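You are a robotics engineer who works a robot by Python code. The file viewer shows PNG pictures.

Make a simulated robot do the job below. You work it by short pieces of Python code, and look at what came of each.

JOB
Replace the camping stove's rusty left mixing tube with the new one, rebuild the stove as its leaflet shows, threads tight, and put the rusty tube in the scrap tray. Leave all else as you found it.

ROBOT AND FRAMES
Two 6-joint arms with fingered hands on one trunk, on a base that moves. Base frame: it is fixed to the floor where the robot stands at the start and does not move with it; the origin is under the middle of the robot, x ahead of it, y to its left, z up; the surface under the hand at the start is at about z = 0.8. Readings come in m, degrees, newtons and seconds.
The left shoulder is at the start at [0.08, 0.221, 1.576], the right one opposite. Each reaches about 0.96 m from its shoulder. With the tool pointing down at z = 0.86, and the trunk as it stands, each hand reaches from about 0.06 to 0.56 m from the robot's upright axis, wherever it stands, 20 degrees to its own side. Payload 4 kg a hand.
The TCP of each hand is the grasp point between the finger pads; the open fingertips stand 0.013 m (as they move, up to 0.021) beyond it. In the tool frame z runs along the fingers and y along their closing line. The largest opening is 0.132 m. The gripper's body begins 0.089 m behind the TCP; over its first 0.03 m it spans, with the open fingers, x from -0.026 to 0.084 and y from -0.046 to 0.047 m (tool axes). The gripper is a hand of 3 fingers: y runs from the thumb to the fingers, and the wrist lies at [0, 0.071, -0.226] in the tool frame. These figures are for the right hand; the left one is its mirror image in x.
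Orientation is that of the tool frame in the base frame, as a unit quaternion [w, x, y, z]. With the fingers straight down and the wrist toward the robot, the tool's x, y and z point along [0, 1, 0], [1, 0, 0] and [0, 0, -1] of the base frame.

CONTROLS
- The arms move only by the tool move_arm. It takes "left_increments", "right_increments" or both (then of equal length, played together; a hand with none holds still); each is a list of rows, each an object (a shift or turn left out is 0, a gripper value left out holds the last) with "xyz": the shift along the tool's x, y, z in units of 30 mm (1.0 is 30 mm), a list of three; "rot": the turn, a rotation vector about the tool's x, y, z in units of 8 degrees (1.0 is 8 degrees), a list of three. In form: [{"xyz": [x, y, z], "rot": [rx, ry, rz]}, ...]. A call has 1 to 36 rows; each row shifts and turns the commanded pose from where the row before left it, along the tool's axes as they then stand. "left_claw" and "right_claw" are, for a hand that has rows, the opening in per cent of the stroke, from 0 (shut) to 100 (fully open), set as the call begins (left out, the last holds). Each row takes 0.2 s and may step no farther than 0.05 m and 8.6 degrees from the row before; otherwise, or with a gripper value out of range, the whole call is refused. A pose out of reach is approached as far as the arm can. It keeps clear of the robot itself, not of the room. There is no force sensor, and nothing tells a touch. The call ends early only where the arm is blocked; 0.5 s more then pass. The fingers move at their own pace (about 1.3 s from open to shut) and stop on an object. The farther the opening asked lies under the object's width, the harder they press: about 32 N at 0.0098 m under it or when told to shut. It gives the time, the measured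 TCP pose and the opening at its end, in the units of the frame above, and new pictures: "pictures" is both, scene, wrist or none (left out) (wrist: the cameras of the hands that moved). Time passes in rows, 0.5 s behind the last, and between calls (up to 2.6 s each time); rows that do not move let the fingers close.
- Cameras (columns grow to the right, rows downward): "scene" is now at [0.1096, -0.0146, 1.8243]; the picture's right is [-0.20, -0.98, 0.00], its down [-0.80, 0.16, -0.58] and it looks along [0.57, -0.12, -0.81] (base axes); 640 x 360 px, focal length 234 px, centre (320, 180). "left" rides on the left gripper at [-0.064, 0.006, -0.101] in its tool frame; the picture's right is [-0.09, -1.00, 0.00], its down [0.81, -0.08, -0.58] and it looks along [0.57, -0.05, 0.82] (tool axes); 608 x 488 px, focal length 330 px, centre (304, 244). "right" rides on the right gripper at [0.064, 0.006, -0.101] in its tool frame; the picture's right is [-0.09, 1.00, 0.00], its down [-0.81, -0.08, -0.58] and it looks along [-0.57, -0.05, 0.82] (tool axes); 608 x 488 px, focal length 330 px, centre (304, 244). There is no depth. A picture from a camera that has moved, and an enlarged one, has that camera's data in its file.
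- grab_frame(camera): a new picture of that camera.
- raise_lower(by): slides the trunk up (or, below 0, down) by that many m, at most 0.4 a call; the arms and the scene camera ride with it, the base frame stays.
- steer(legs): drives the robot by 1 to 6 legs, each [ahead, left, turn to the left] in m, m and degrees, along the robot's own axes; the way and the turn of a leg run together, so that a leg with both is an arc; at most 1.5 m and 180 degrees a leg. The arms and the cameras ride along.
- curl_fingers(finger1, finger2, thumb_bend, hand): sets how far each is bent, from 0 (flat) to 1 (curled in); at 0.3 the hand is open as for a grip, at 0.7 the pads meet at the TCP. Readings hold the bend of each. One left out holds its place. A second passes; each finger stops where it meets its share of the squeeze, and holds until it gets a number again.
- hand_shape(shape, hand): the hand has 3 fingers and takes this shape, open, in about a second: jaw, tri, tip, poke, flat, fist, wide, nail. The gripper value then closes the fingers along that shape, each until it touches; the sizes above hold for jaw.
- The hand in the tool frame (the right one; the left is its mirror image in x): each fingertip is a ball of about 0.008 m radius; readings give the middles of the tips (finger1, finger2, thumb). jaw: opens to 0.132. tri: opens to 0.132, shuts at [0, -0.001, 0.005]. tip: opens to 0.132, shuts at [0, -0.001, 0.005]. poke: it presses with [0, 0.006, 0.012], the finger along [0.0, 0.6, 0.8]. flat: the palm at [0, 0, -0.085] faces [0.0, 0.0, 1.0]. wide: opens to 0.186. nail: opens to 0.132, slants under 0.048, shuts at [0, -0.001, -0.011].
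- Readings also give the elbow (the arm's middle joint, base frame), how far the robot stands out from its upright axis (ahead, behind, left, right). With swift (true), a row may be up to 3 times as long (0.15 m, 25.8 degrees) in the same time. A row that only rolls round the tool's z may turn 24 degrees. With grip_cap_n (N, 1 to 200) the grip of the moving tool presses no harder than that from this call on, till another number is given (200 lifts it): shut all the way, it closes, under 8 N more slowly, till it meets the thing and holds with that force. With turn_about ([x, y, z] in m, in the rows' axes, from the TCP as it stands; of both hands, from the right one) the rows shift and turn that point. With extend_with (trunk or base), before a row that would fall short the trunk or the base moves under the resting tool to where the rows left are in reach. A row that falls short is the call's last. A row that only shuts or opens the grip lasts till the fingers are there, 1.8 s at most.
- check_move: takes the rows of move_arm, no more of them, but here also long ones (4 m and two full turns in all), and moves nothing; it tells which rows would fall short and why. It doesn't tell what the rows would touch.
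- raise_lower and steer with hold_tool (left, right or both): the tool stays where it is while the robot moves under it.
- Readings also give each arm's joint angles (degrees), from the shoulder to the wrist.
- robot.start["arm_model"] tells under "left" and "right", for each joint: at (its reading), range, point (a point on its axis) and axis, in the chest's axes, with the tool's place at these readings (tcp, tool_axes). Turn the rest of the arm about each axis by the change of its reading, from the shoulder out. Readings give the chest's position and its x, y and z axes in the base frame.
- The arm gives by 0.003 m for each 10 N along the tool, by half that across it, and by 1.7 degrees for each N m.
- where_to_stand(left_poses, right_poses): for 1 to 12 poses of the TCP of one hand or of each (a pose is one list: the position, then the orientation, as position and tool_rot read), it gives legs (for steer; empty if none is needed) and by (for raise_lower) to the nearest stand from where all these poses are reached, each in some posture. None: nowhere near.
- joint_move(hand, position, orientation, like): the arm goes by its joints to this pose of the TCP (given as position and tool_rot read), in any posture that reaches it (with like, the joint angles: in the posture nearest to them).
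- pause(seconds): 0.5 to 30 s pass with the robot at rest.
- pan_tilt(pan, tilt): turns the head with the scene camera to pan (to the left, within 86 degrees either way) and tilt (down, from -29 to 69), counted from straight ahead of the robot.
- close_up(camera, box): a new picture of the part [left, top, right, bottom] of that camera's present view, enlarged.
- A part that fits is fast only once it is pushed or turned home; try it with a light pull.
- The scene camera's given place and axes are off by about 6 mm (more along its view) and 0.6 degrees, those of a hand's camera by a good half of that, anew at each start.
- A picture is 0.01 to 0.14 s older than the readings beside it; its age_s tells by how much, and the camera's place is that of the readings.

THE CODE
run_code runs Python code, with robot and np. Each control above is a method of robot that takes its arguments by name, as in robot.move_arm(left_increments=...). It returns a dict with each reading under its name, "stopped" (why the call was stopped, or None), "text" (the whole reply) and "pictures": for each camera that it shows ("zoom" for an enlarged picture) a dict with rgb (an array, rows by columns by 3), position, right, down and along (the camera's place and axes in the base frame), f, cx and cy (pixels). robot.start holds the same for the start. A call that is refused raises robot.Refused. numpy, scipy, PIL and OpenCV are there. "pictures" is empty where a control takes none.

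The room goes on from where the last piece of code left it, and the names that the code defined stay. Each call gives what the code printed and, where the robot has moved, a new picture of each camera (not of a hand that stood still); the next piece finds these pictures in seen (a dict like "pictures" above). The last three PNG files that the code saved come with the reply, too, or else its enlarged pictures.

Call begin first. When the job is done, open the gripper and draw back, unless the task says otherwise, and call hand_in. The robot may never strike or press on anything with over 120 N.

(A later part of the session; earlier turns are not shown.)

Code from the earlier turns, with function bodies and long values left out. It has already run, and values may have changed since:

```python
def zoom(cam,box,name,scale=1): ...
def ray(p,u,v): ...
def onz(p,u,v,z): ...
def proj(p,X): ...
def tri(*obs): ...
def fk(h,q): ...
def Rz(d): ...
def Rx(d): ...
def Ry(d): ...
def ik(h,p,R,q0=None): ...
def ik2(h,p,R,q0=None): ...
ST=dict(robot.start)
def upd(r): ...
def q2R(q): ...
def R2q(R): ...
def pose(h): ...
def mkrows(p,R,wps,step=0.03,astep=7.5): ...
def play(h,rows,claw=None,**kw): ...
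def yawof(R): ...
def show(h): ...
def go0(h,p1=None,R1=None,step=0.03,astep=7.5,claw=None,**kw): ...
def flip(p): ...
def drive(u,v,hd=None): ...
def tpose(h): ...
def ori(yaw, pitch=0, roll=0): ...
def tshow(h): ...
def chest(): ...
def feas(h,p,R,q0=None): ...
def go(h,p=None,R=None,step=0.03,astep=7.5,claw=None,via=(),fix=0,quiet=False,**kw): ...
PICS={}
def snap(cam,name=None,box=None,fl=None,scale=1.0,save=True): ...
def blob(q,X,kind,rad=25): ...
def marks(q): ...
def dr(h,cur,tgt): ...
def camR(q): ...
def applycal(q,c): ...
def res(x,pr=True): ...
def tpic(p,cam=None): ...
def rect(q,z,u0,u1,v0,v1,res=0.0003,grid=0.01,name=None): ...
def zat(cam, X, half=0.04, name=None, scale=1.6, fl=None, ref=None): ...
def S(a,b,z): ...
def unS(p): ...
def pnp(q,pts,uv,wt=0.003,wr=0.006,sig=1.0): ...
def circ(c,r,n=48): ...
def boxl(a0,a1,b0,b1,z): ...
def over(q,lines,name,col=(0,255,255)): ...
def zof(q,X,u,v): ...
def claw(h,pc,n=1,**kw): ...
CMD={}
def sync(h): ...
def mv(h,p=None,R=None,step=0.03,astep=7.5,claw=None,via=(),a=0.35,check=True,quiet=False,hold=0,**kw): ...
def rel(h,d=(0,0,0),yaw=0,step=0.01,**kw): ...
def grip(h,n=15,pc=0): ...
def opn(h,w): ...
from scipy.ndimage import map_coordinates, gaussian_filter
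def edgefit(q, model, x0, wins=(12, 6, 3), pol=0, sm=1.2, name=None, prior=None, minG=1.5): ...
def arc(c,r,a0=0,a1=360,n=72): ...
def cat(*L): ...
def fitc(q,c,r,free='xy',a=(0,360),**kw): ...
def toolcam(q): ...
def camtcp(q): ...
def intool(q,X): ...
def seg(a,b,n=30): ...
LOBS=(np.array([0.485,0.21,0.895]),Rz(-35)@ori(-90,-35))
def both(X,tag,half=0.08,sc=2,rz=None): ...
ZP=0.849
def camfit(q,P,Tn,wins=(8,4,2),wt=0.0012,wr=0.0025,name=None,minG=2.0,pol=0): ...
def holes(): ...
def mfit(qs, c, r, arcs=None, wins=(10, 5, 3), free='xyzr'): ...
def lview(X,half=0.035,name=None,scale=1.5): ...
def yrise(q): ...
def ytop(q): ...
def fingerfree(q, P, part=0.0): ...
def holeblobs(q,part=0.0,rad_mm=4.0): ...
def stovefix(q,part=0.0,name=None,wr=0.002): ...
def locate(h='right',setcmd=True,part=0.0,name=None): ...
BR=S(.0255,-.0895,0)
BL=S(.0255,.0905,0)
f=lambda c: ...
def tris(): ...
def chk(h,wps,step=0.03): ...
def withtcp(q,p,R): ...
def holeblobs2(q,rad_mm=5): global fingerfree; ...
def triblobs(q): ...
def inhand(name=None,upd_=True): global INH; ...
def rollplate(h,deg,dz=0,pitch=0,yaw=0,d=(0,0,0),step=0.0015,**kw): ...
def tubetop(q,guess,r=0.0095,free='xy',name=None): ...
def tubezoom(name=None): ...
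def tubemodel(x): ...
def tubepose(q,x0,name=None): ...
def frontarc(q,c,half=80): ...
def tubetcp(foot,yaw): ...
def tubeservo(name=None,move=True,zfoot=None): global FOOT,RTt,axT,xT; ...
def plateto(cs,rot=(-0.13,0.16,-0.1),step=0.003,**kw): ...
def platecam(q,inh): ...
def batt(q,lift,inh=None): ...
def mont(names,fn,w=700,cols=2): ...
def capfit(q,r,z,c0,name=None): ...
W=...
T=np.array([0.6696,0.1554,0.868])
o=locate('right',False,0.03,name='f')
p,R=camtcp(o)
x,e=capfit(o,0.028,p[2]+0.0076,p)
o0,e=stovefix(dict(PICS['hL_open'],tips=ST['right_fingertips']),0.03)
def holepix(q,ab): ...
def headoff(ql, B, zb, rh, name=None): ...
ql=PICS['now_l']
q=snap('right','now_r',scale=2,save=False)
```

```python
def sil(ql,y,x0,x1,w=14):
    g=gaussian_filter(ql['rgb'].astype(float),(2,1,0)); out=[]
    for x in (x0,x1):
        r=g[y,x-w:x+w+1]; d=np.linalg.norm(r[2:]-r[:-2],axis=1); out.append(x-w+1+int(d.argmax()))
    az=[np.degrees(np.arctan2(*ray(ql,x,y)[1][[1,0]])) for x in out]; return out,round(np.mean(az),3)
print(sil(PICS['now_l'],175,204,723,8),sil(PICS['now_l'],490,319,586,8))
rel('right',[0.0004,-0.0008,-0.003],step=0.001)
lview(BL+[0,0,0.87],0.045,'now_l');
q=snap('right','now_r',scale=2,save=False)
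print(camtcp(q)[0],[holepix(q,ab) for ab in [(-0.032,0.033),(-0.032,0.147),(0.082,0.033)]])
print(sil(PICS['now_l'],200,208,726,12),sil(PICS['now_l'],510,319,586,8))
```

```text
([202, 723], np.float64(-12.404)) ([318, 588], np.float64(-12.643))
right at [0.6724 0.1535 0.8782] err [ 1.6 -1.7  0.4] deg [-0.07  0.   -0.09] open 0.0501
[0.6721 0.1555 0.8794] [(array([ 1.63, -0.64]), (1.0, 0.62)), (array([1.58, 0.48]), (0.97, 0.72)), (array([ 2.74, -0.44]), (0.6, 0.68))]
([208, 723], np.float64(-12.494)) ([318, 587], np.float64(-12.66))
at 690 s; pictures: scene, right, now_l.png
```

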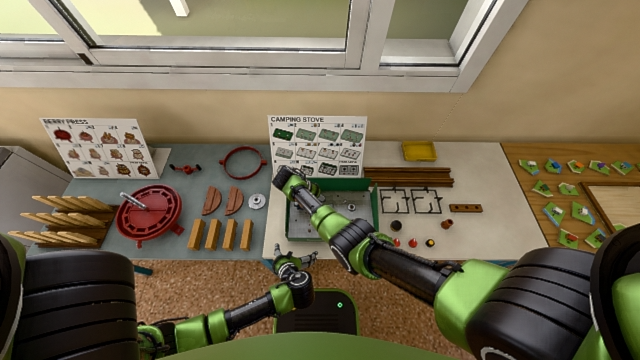

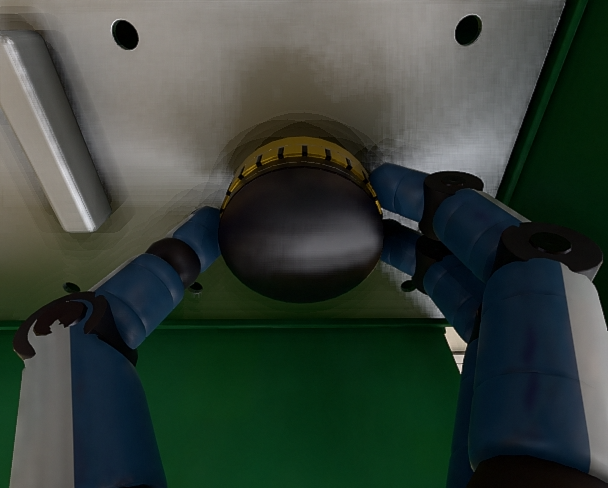

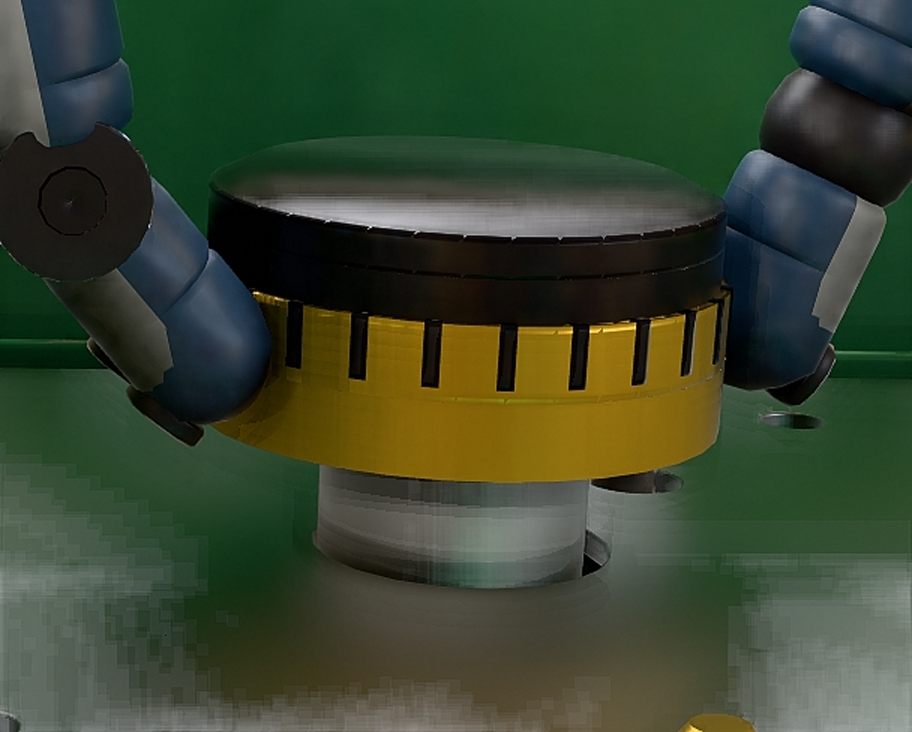

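```python
rel('right',[-0.0006,-0.0003,-0.005],step=0.001)
a=lview(BL+[0,0,0.87],0.045,'a')
rel('right',[0,0,0.868-CMD['right'][0][2]],step=0.001)
b=lview(BL+[0,0,0.87],0.045,'b')
q=snap('right','now_r',scale=2,save=False)
print(camtcp(q)[0],[holepix(q,ab) for ab in [(-0.032,0.033),(-0.032,0.147),(0.082,0.033)]])
mont(['a','b','hL_grip_l','now_r'],'m1')
```

```text
right at [0.6707 0.1536 0.8746] err [ 0.5 -1.3  1.8] deg [-0.07  0.   -0.09] open 0.0501
right at [0.6714 0.1545 0.8697] err [ 1.1 -0.4  1.7] deg [-0.07  0.   -0.09] open 0.0501
[0.6703 0.1555 0.8687] [(array([0.94, 0.1 ]), (0.87, 0.71)), (array([0.84, 0.26]), (1.09, 0.79)), (array([0.73, 0.46]), (0.31, 0.9))]
at 693 s; pictures: scene, right, a.png, b.png, m1.png
```

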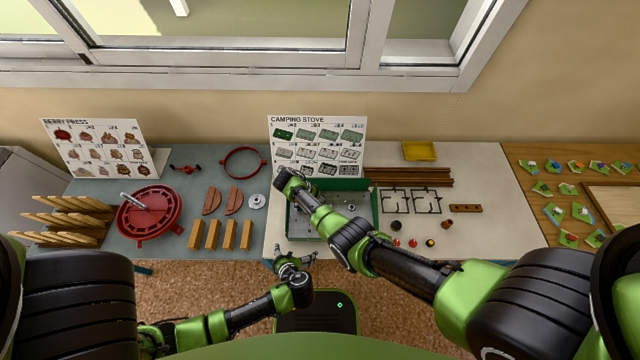

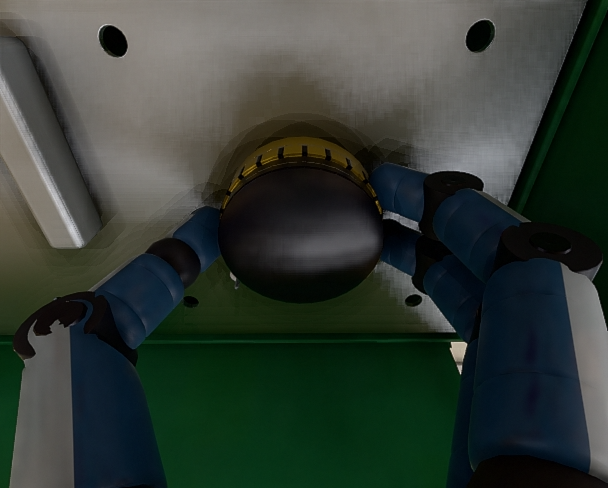

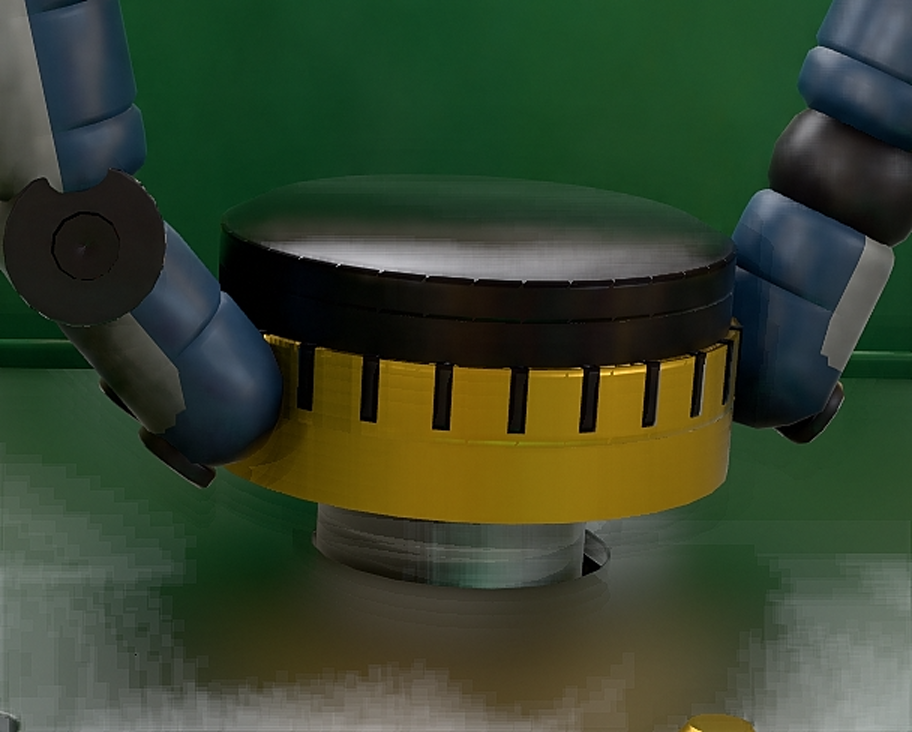

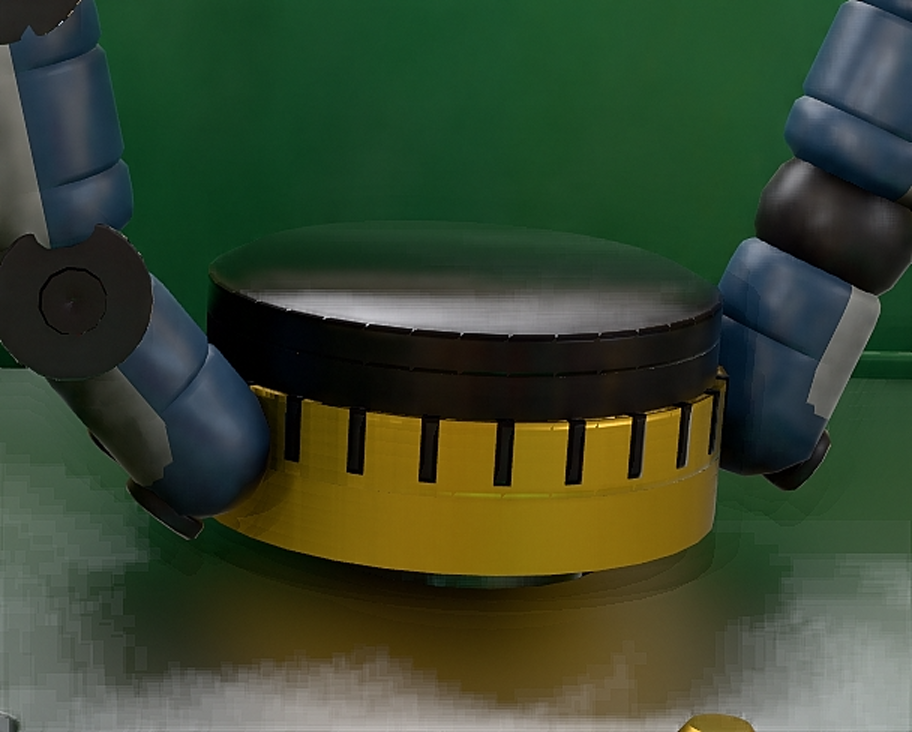

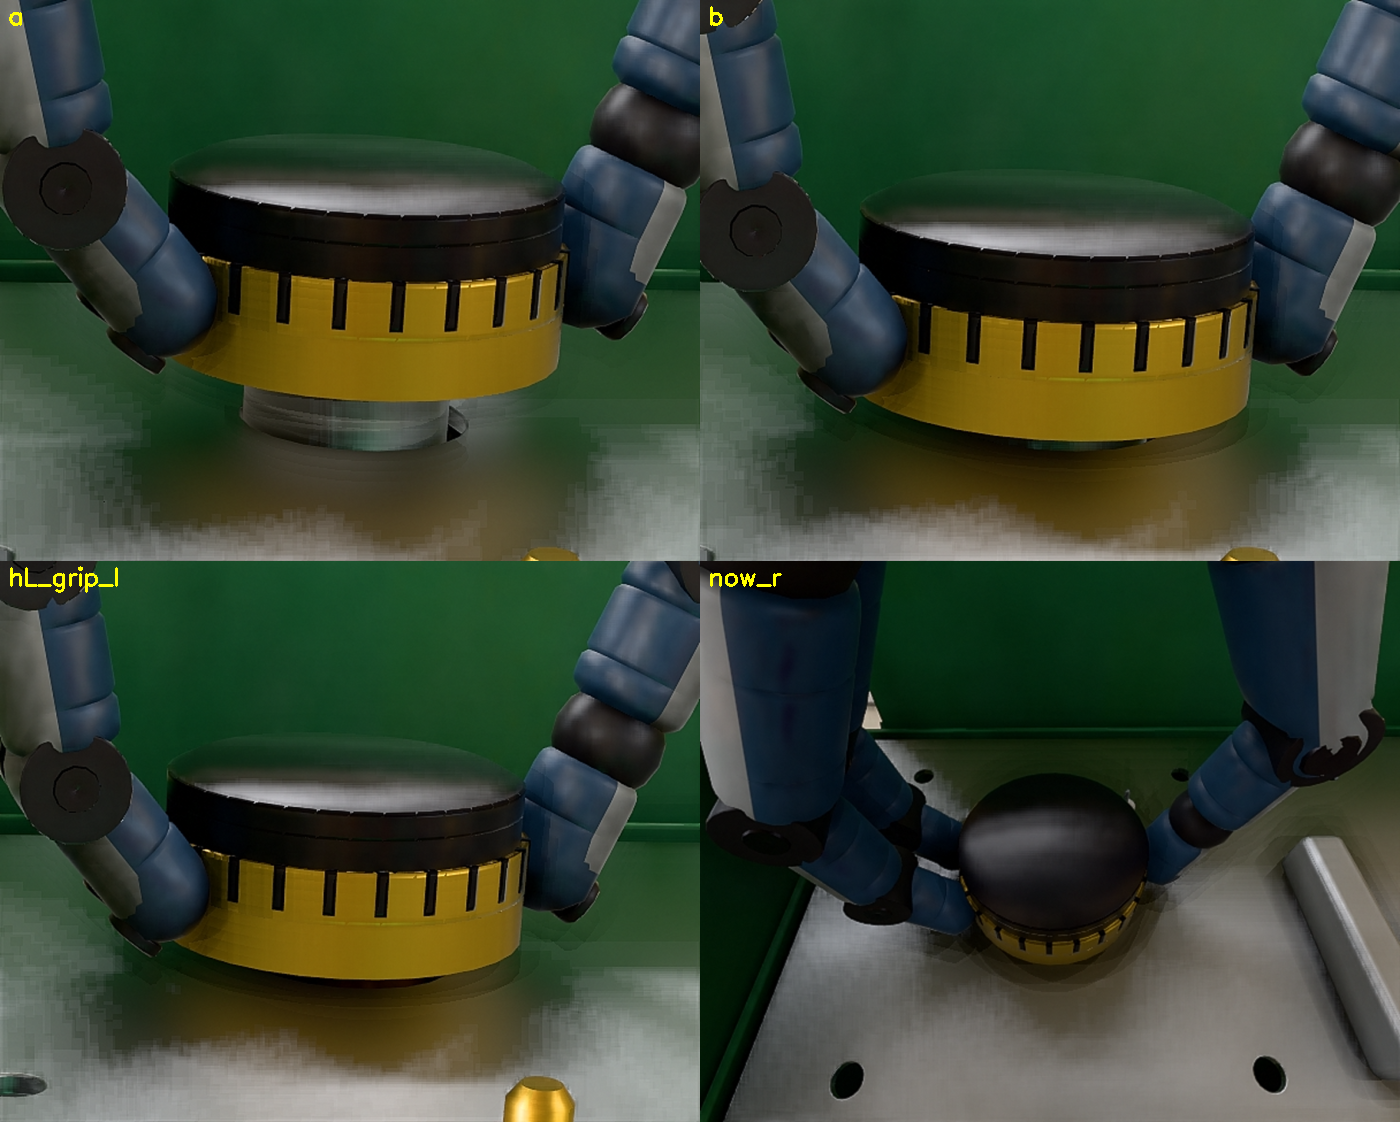

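```python
rel('right',[0,0,-0.0012],step=0.0006)
a=lview(BL+[0,0,0.87],0.045,'a')
opn('right',0.075)
b=lview(BL+[0,0,0.87],0.045,'hL_set_l')
q=snap('right','hL_set',scale=2,save=False)
print(camtcp(q)[0],[holepix(q,ab) for ab in [(-0.032,0.033),(-0.032,0.147),(0.082,0.033)]],capfit(q,0.028,0.8755,BL))
rel('right',[0,0,0.05],step=0.012)
mont(['a','hL_set_l','hL_open','hL_set'],'m1')
```

```text
right at [0.6703 0.1545 0.8693] err [ 0.  -0.3  2.5] deg [ 0.04 -0.   -0.09] open 0.0501
right open 0.0741
[0.6722 0.1537 0.8672] [(array([ 2.09, -0.88]), (0.97, 0.61)), (array([ 2.07, -0.34]), (0.84, 0.62)), (array([ 2.43, -0.84]), (0.44, 1.0))] (array([0.6763, 0.1539, 0.8755, 0.028 ]), (0.87, 0.61))
right at [0.6696 0.1528 0.9167] err [-0.6 -2.  -0.1] deg [-0.07  0.   -0.09] open 0.0741
at 696 s; pictures: scene, right, a.png, hL_set_l.png, m1.png
```

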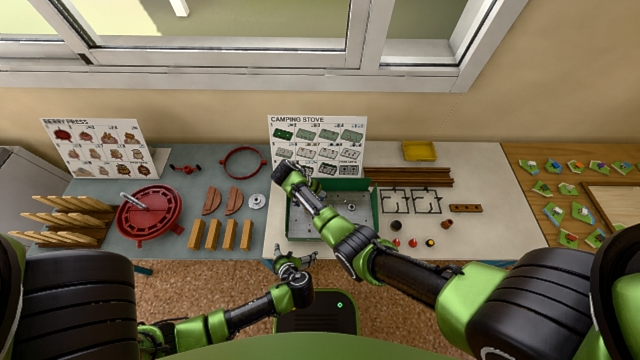

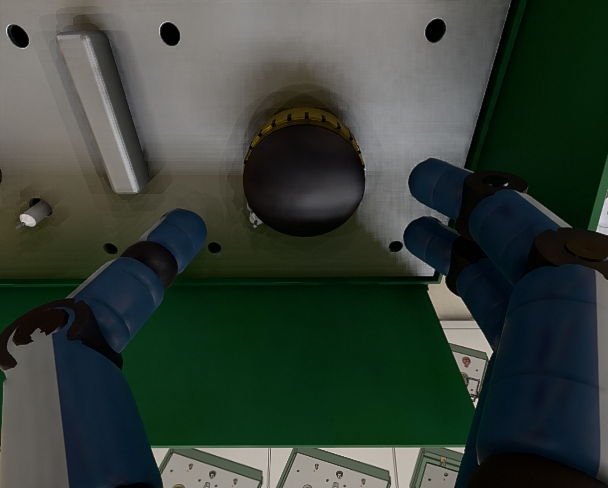

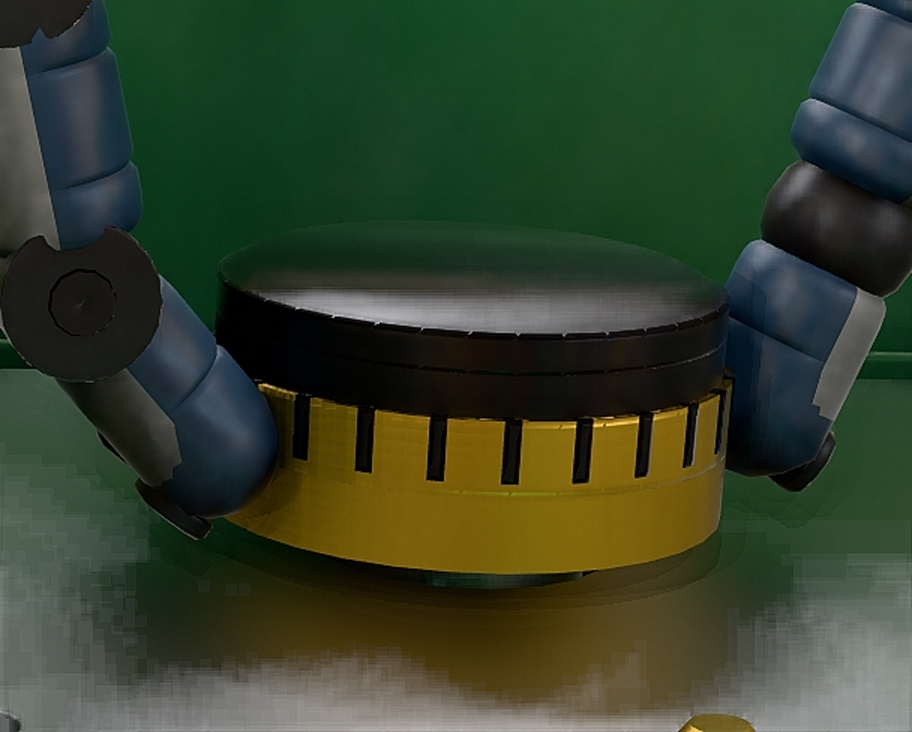

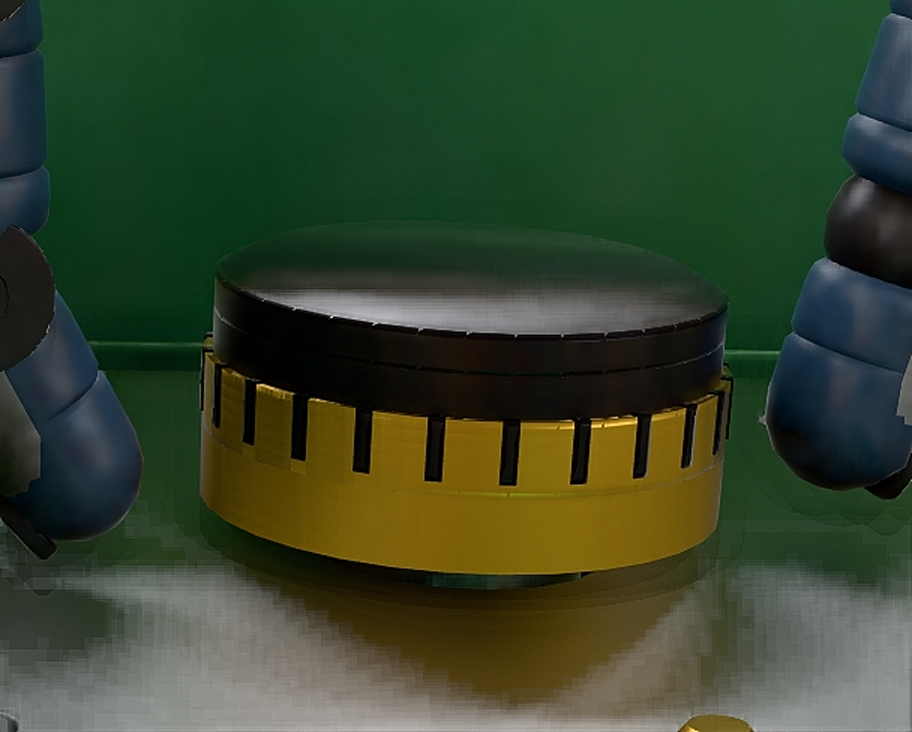

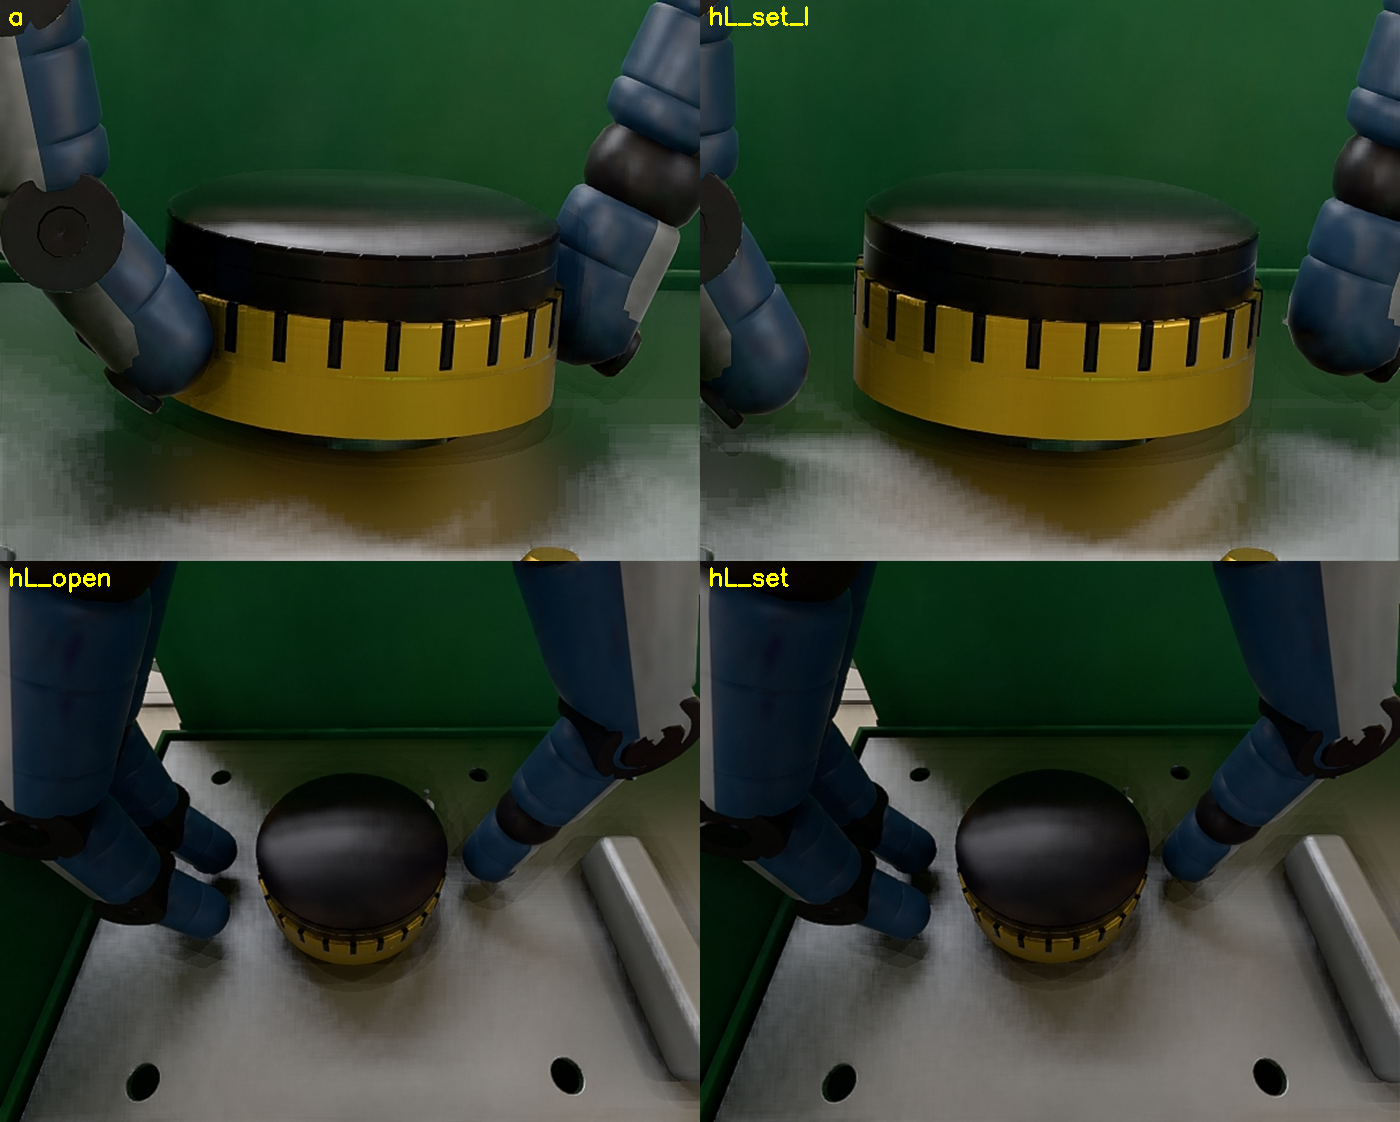

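```python
P=np.array([0.605,-0.2205,0.8151])
mv('right',P+[0,0,0.10],ori(100),via=[([0.63,0.06,0.96],ori(100)),([0.61,-0.05,0.99],ori(103)),([0.60,-0.2205,0.99],ori(102))],claw=0.062/0.132*100)
mv('left',*LOBS)
LREF=tpic(robot.grab_frame(camera='left')['pictures']['left'],'left')
mv('right',P+[0,0,0.03],ori(100),step=0.02)
q=snap('right','hR_hov',scale=2,save=False)
for n,z in [('hR_open',0.8755),('hR_grip',0.8755),('hR_down',0.823),('hR_rel',0.823),('hR_hov',0.823)]:
    qq=PICS[n]; c0=camtcp(qq)[0]
    x,e=capfit(qq,0.022,z,c0+[0.003,0,0]); print(n,x,e,np.round(intool(qq,x[:3])*1000,1))
print([holepix(PICS['hR_open'],ab) for ab in [(-0.032,-0.033),(-0.032,-0.147),(0.082,-0.033)]])
mont(['hR_open','hR_grip','hR_rel','hR_hov'],'m1')
mont(['hR_grip_l','hR_4_l','hR_14_l','cR_24_l'],'m2')
```

```text
right at [ 0.6034 -0.2218  0.9135] err [-1.6 -1.3 -1.6] deg [0.   0.11 0.08] open 0.0615
left at [0.4859 0.2093 0.8944] err [ 0.9 -0.7 -0.6] deg [-0.02 -0.04 -0.15] open 0.132
right at [ 0.6058 -0.2218  0.8457] err [ 0.8 -1.3  0.6] deg [0.   0.23 0.08] open 0.0615
hR_open [ 0.6728 -0.024   0.8755  0.022 ] (0.91, 0.64) [-3.5  0.8 -8.7]
hR_grip [ 0.6737 -0.0221  0.8755  0.022 ] (0.46, 0.71) [-5.1  2.5 -9.1]
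hR_down [ 0.612  -0.2185  0.823   0.022 ] (0.54, 0.61) [-7.1  0.8 -7.9]
hR_rel [ 0.6075 -0.2192  0.823   0.022 ] (0.37, 0.82) [-2.7  0.9 -7.9]
hR_hov [ 0.6062 -0.2197  0.823   0.022 ] (0.3, 0.96) [-1.5  1.7 21.8]
[(array([-0.52, -1.13]), (0.83, 0.83)), (array([-0.57, -1.  ]), (0.86, 0.21)), (array([-0.28, -1.25]), (0.48, 1.0))]
at 703 s; pictures: scene, right, left, m1.png, m2.png
```

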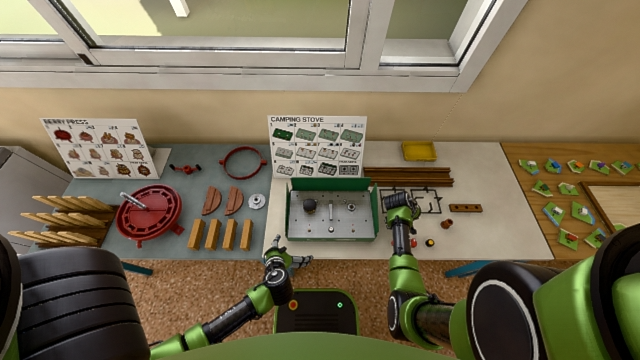

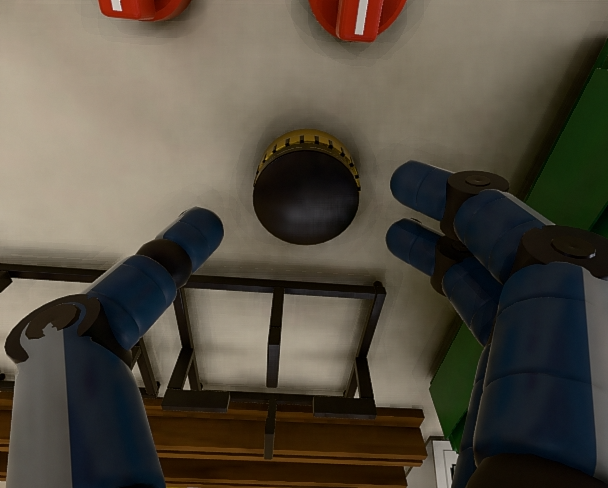

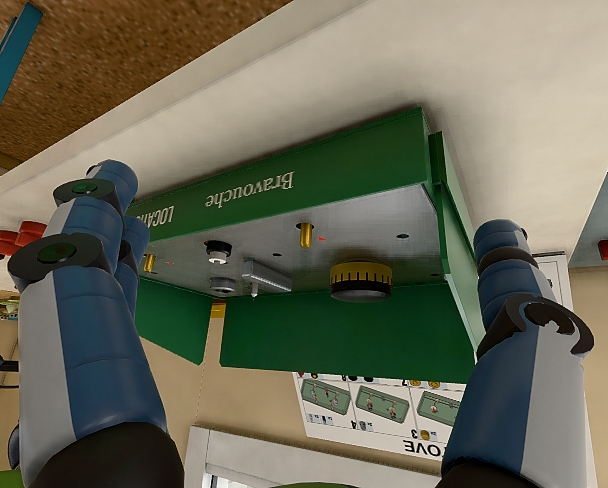

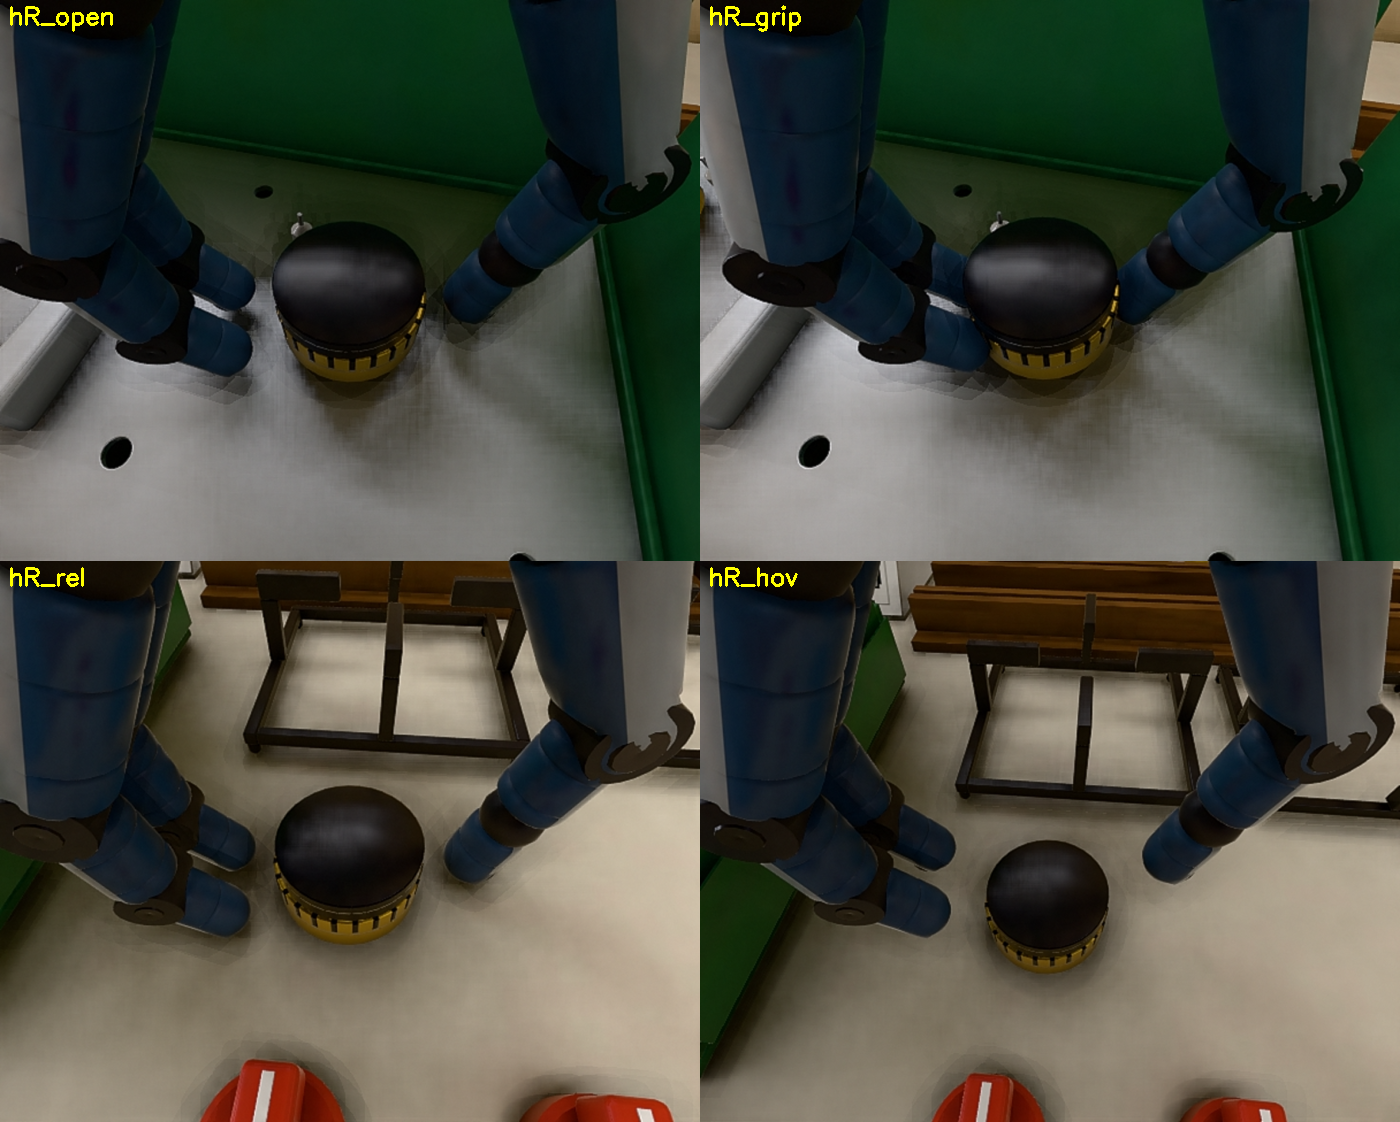

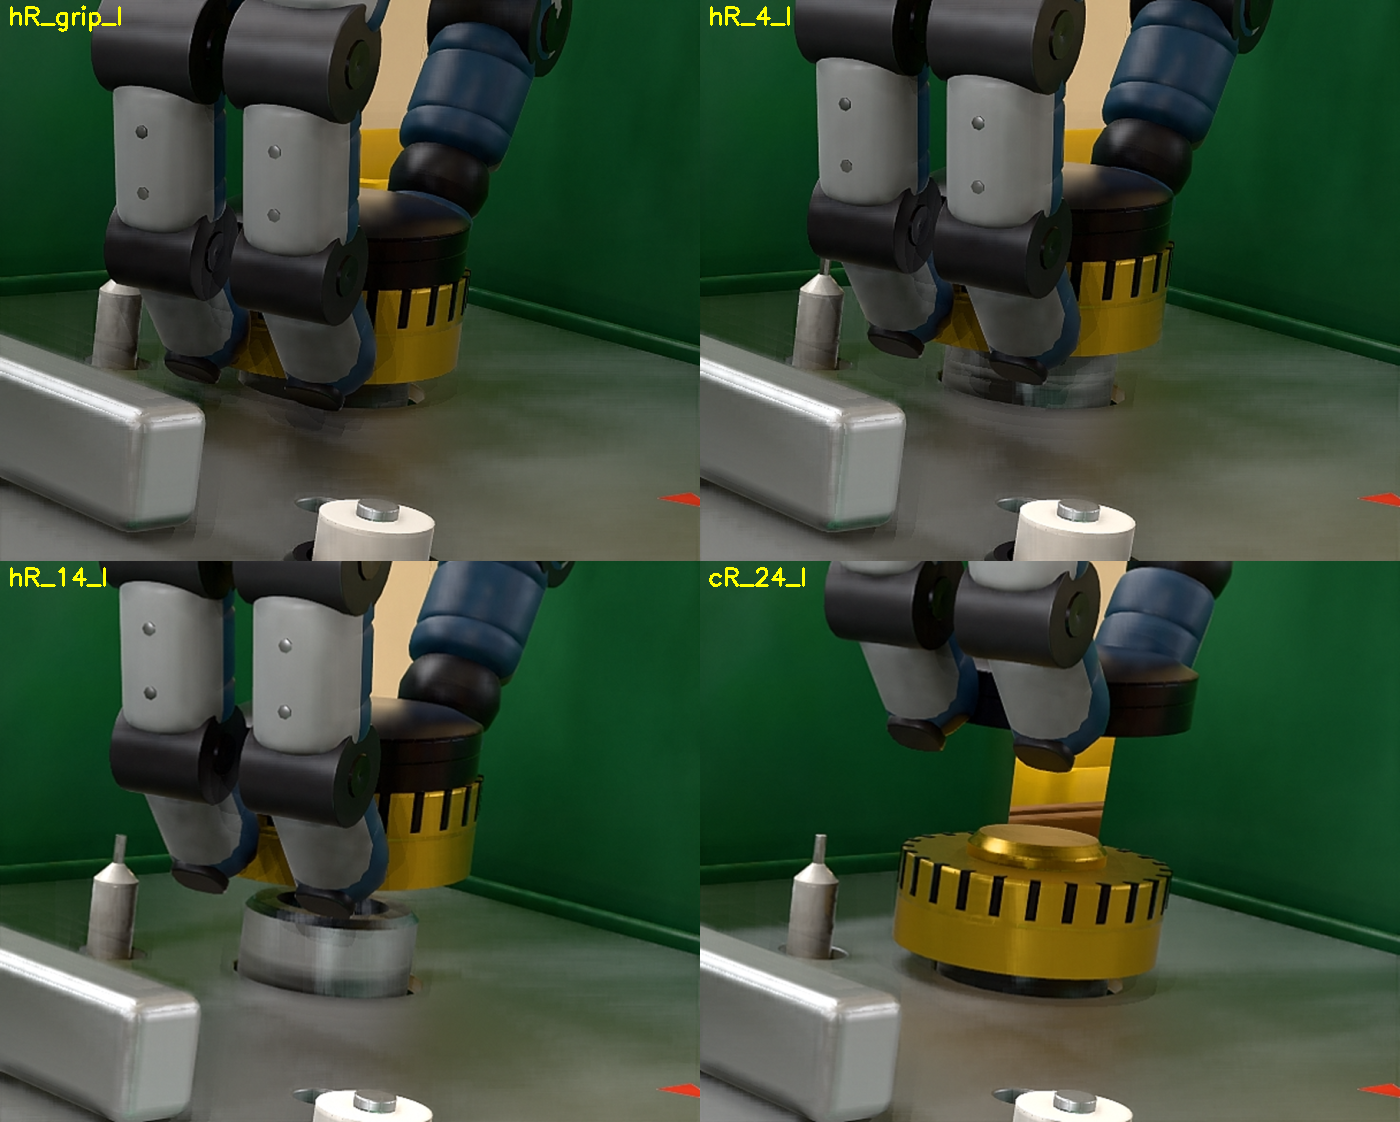

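```python
mv('right',P+[0,0.0005,0.0007],ori(100),step=0.006,a=0)
q=snap('right','hR_re',scale=2,save=False)
x,e=capfit(q,0.022,0.823,camtcp(q)[0]+[0.003,0,0]); print(x,e,np.round(intool(q,x[:3])*1000,1),camtcp(q)[0])
grip('right',15)
rel('right',[0,0,0.02],step=0.005)
q=snap('right','hR_up',scale=2,save=False)
p,R=camtcp(q)
x,e=capfit(q,0.022,p[2]+0.0074,p+[0.003,0,0],name='f'); print(x,e,np.round(intool(q,x[:3])*1000,1))
mont(['hR_re','hR_up','hR_down','hR_34'],'m1')
```

```text
right at [ 0.6057 -0.2191  0.8182] err [0.7 0.9 2.4] deg [0.   0.11 0.08] open 0.0615
[ 0.606  -0.2191  0.823   0.022 ] (0.46, 0.69) [-0.9 -0.4 -6.9] [ 0.605  -0.2189  0.8161]
right grip open 0.0397 [0.59, 0.6, 0.57] [[0.0126, 0.026, 0.0051], [-0.0124, 0.0255, 0.005], [-0.0002, -0.0302, 0.0039]]
right at [ 0.6067 -0.2191  0.8359] err [1.7 0.9 0.1] deg [0.   0.11 0.08] open 0.0394
[ 0.6082 -0.2198  0.8445  0.022 ] (0.43, 0.86) [-0.5  0.  -7.4]
at 708 s; pictures: scene, right, f.png, m1.png
```

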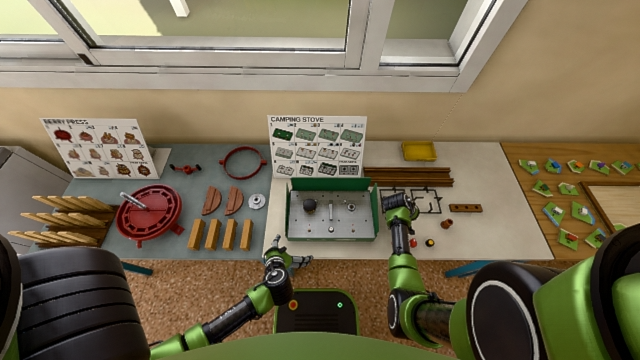

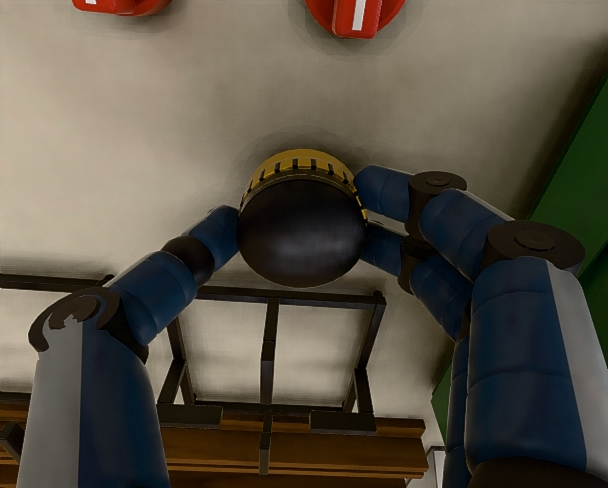

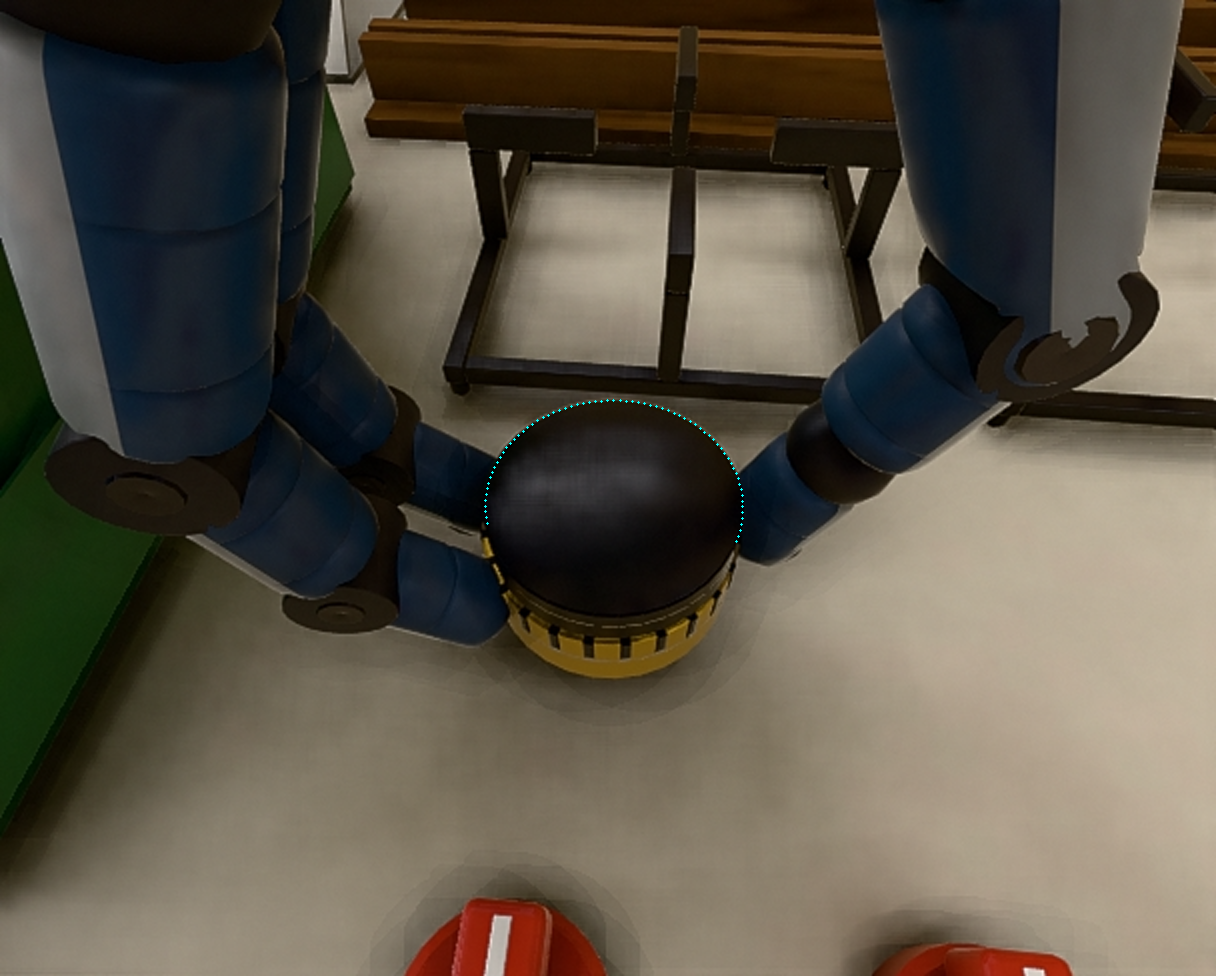

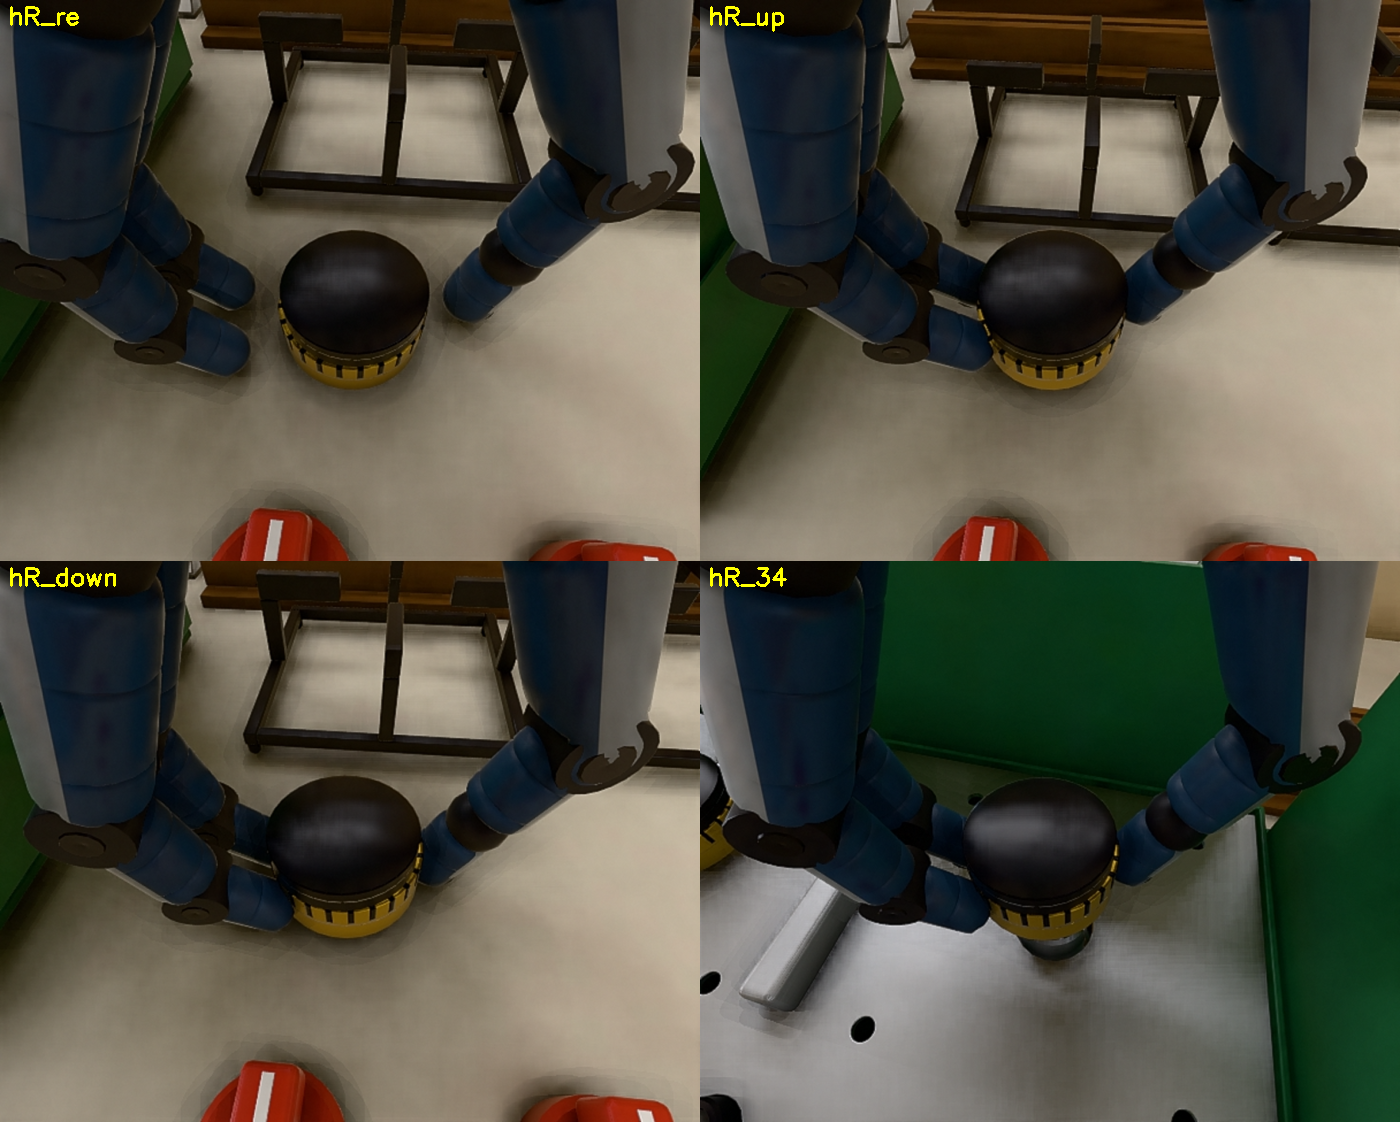

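```python
YR=108
Rr=ori(YR); off=Rr@np.array([0.0006,-0.0005,0])
T=np.r_[(BR-off)[:2],0.8685]
mv('right',T+[0,0,0.05],Rr,via=[([0.60,-0.22,0.985],ori(102)),([0.62,-0.04,0.985],ori(106))],step=0.025)
mv('right',T+[0,0,0.016],Rr,step=0.01)
q=snap('right','now_r',scale=2,save=False)
print(T,camtcp(q)[0],[holepix(q,ab) for ab in [(-0.032,-0.033),(-0.032,-0.147),(0.082,-0.033)]])
over(q,[circ(np.r_[BR[:2],camtcp(q)[0][2]-0.0155],0.023),circ(np.r_[BR[:2],camtcp(q)[0][2]+0.0074],0.022)],'f')
lview(BR+[0,0,0.872],0.045,'now_l');
```

```text
right at [ 0.6719 -0.024   0.921 ] err [0.5 0.4 2.5] deg [ 0.01 -0.11 -0.07] open 0.0394
right at [ 0.6721 -0.0247  0.8856] err [ 0.8 -0.3  1.1] deg [ 0.01 -0.11 -0.07] open 0.0394
[ 0.6714 -0.0244  0.8685] [ 0.6711 -0.0247  0.8839] [(array([-0.41, -1.54]), (0.48, 0.99)), (array([-0.49, -0.34]), (0.6, 0.24)), (array([-1.65, -1.69]), (0.4, 1.0))]
at 714 s; pictures: scene, right, f.png, now_l.png
```

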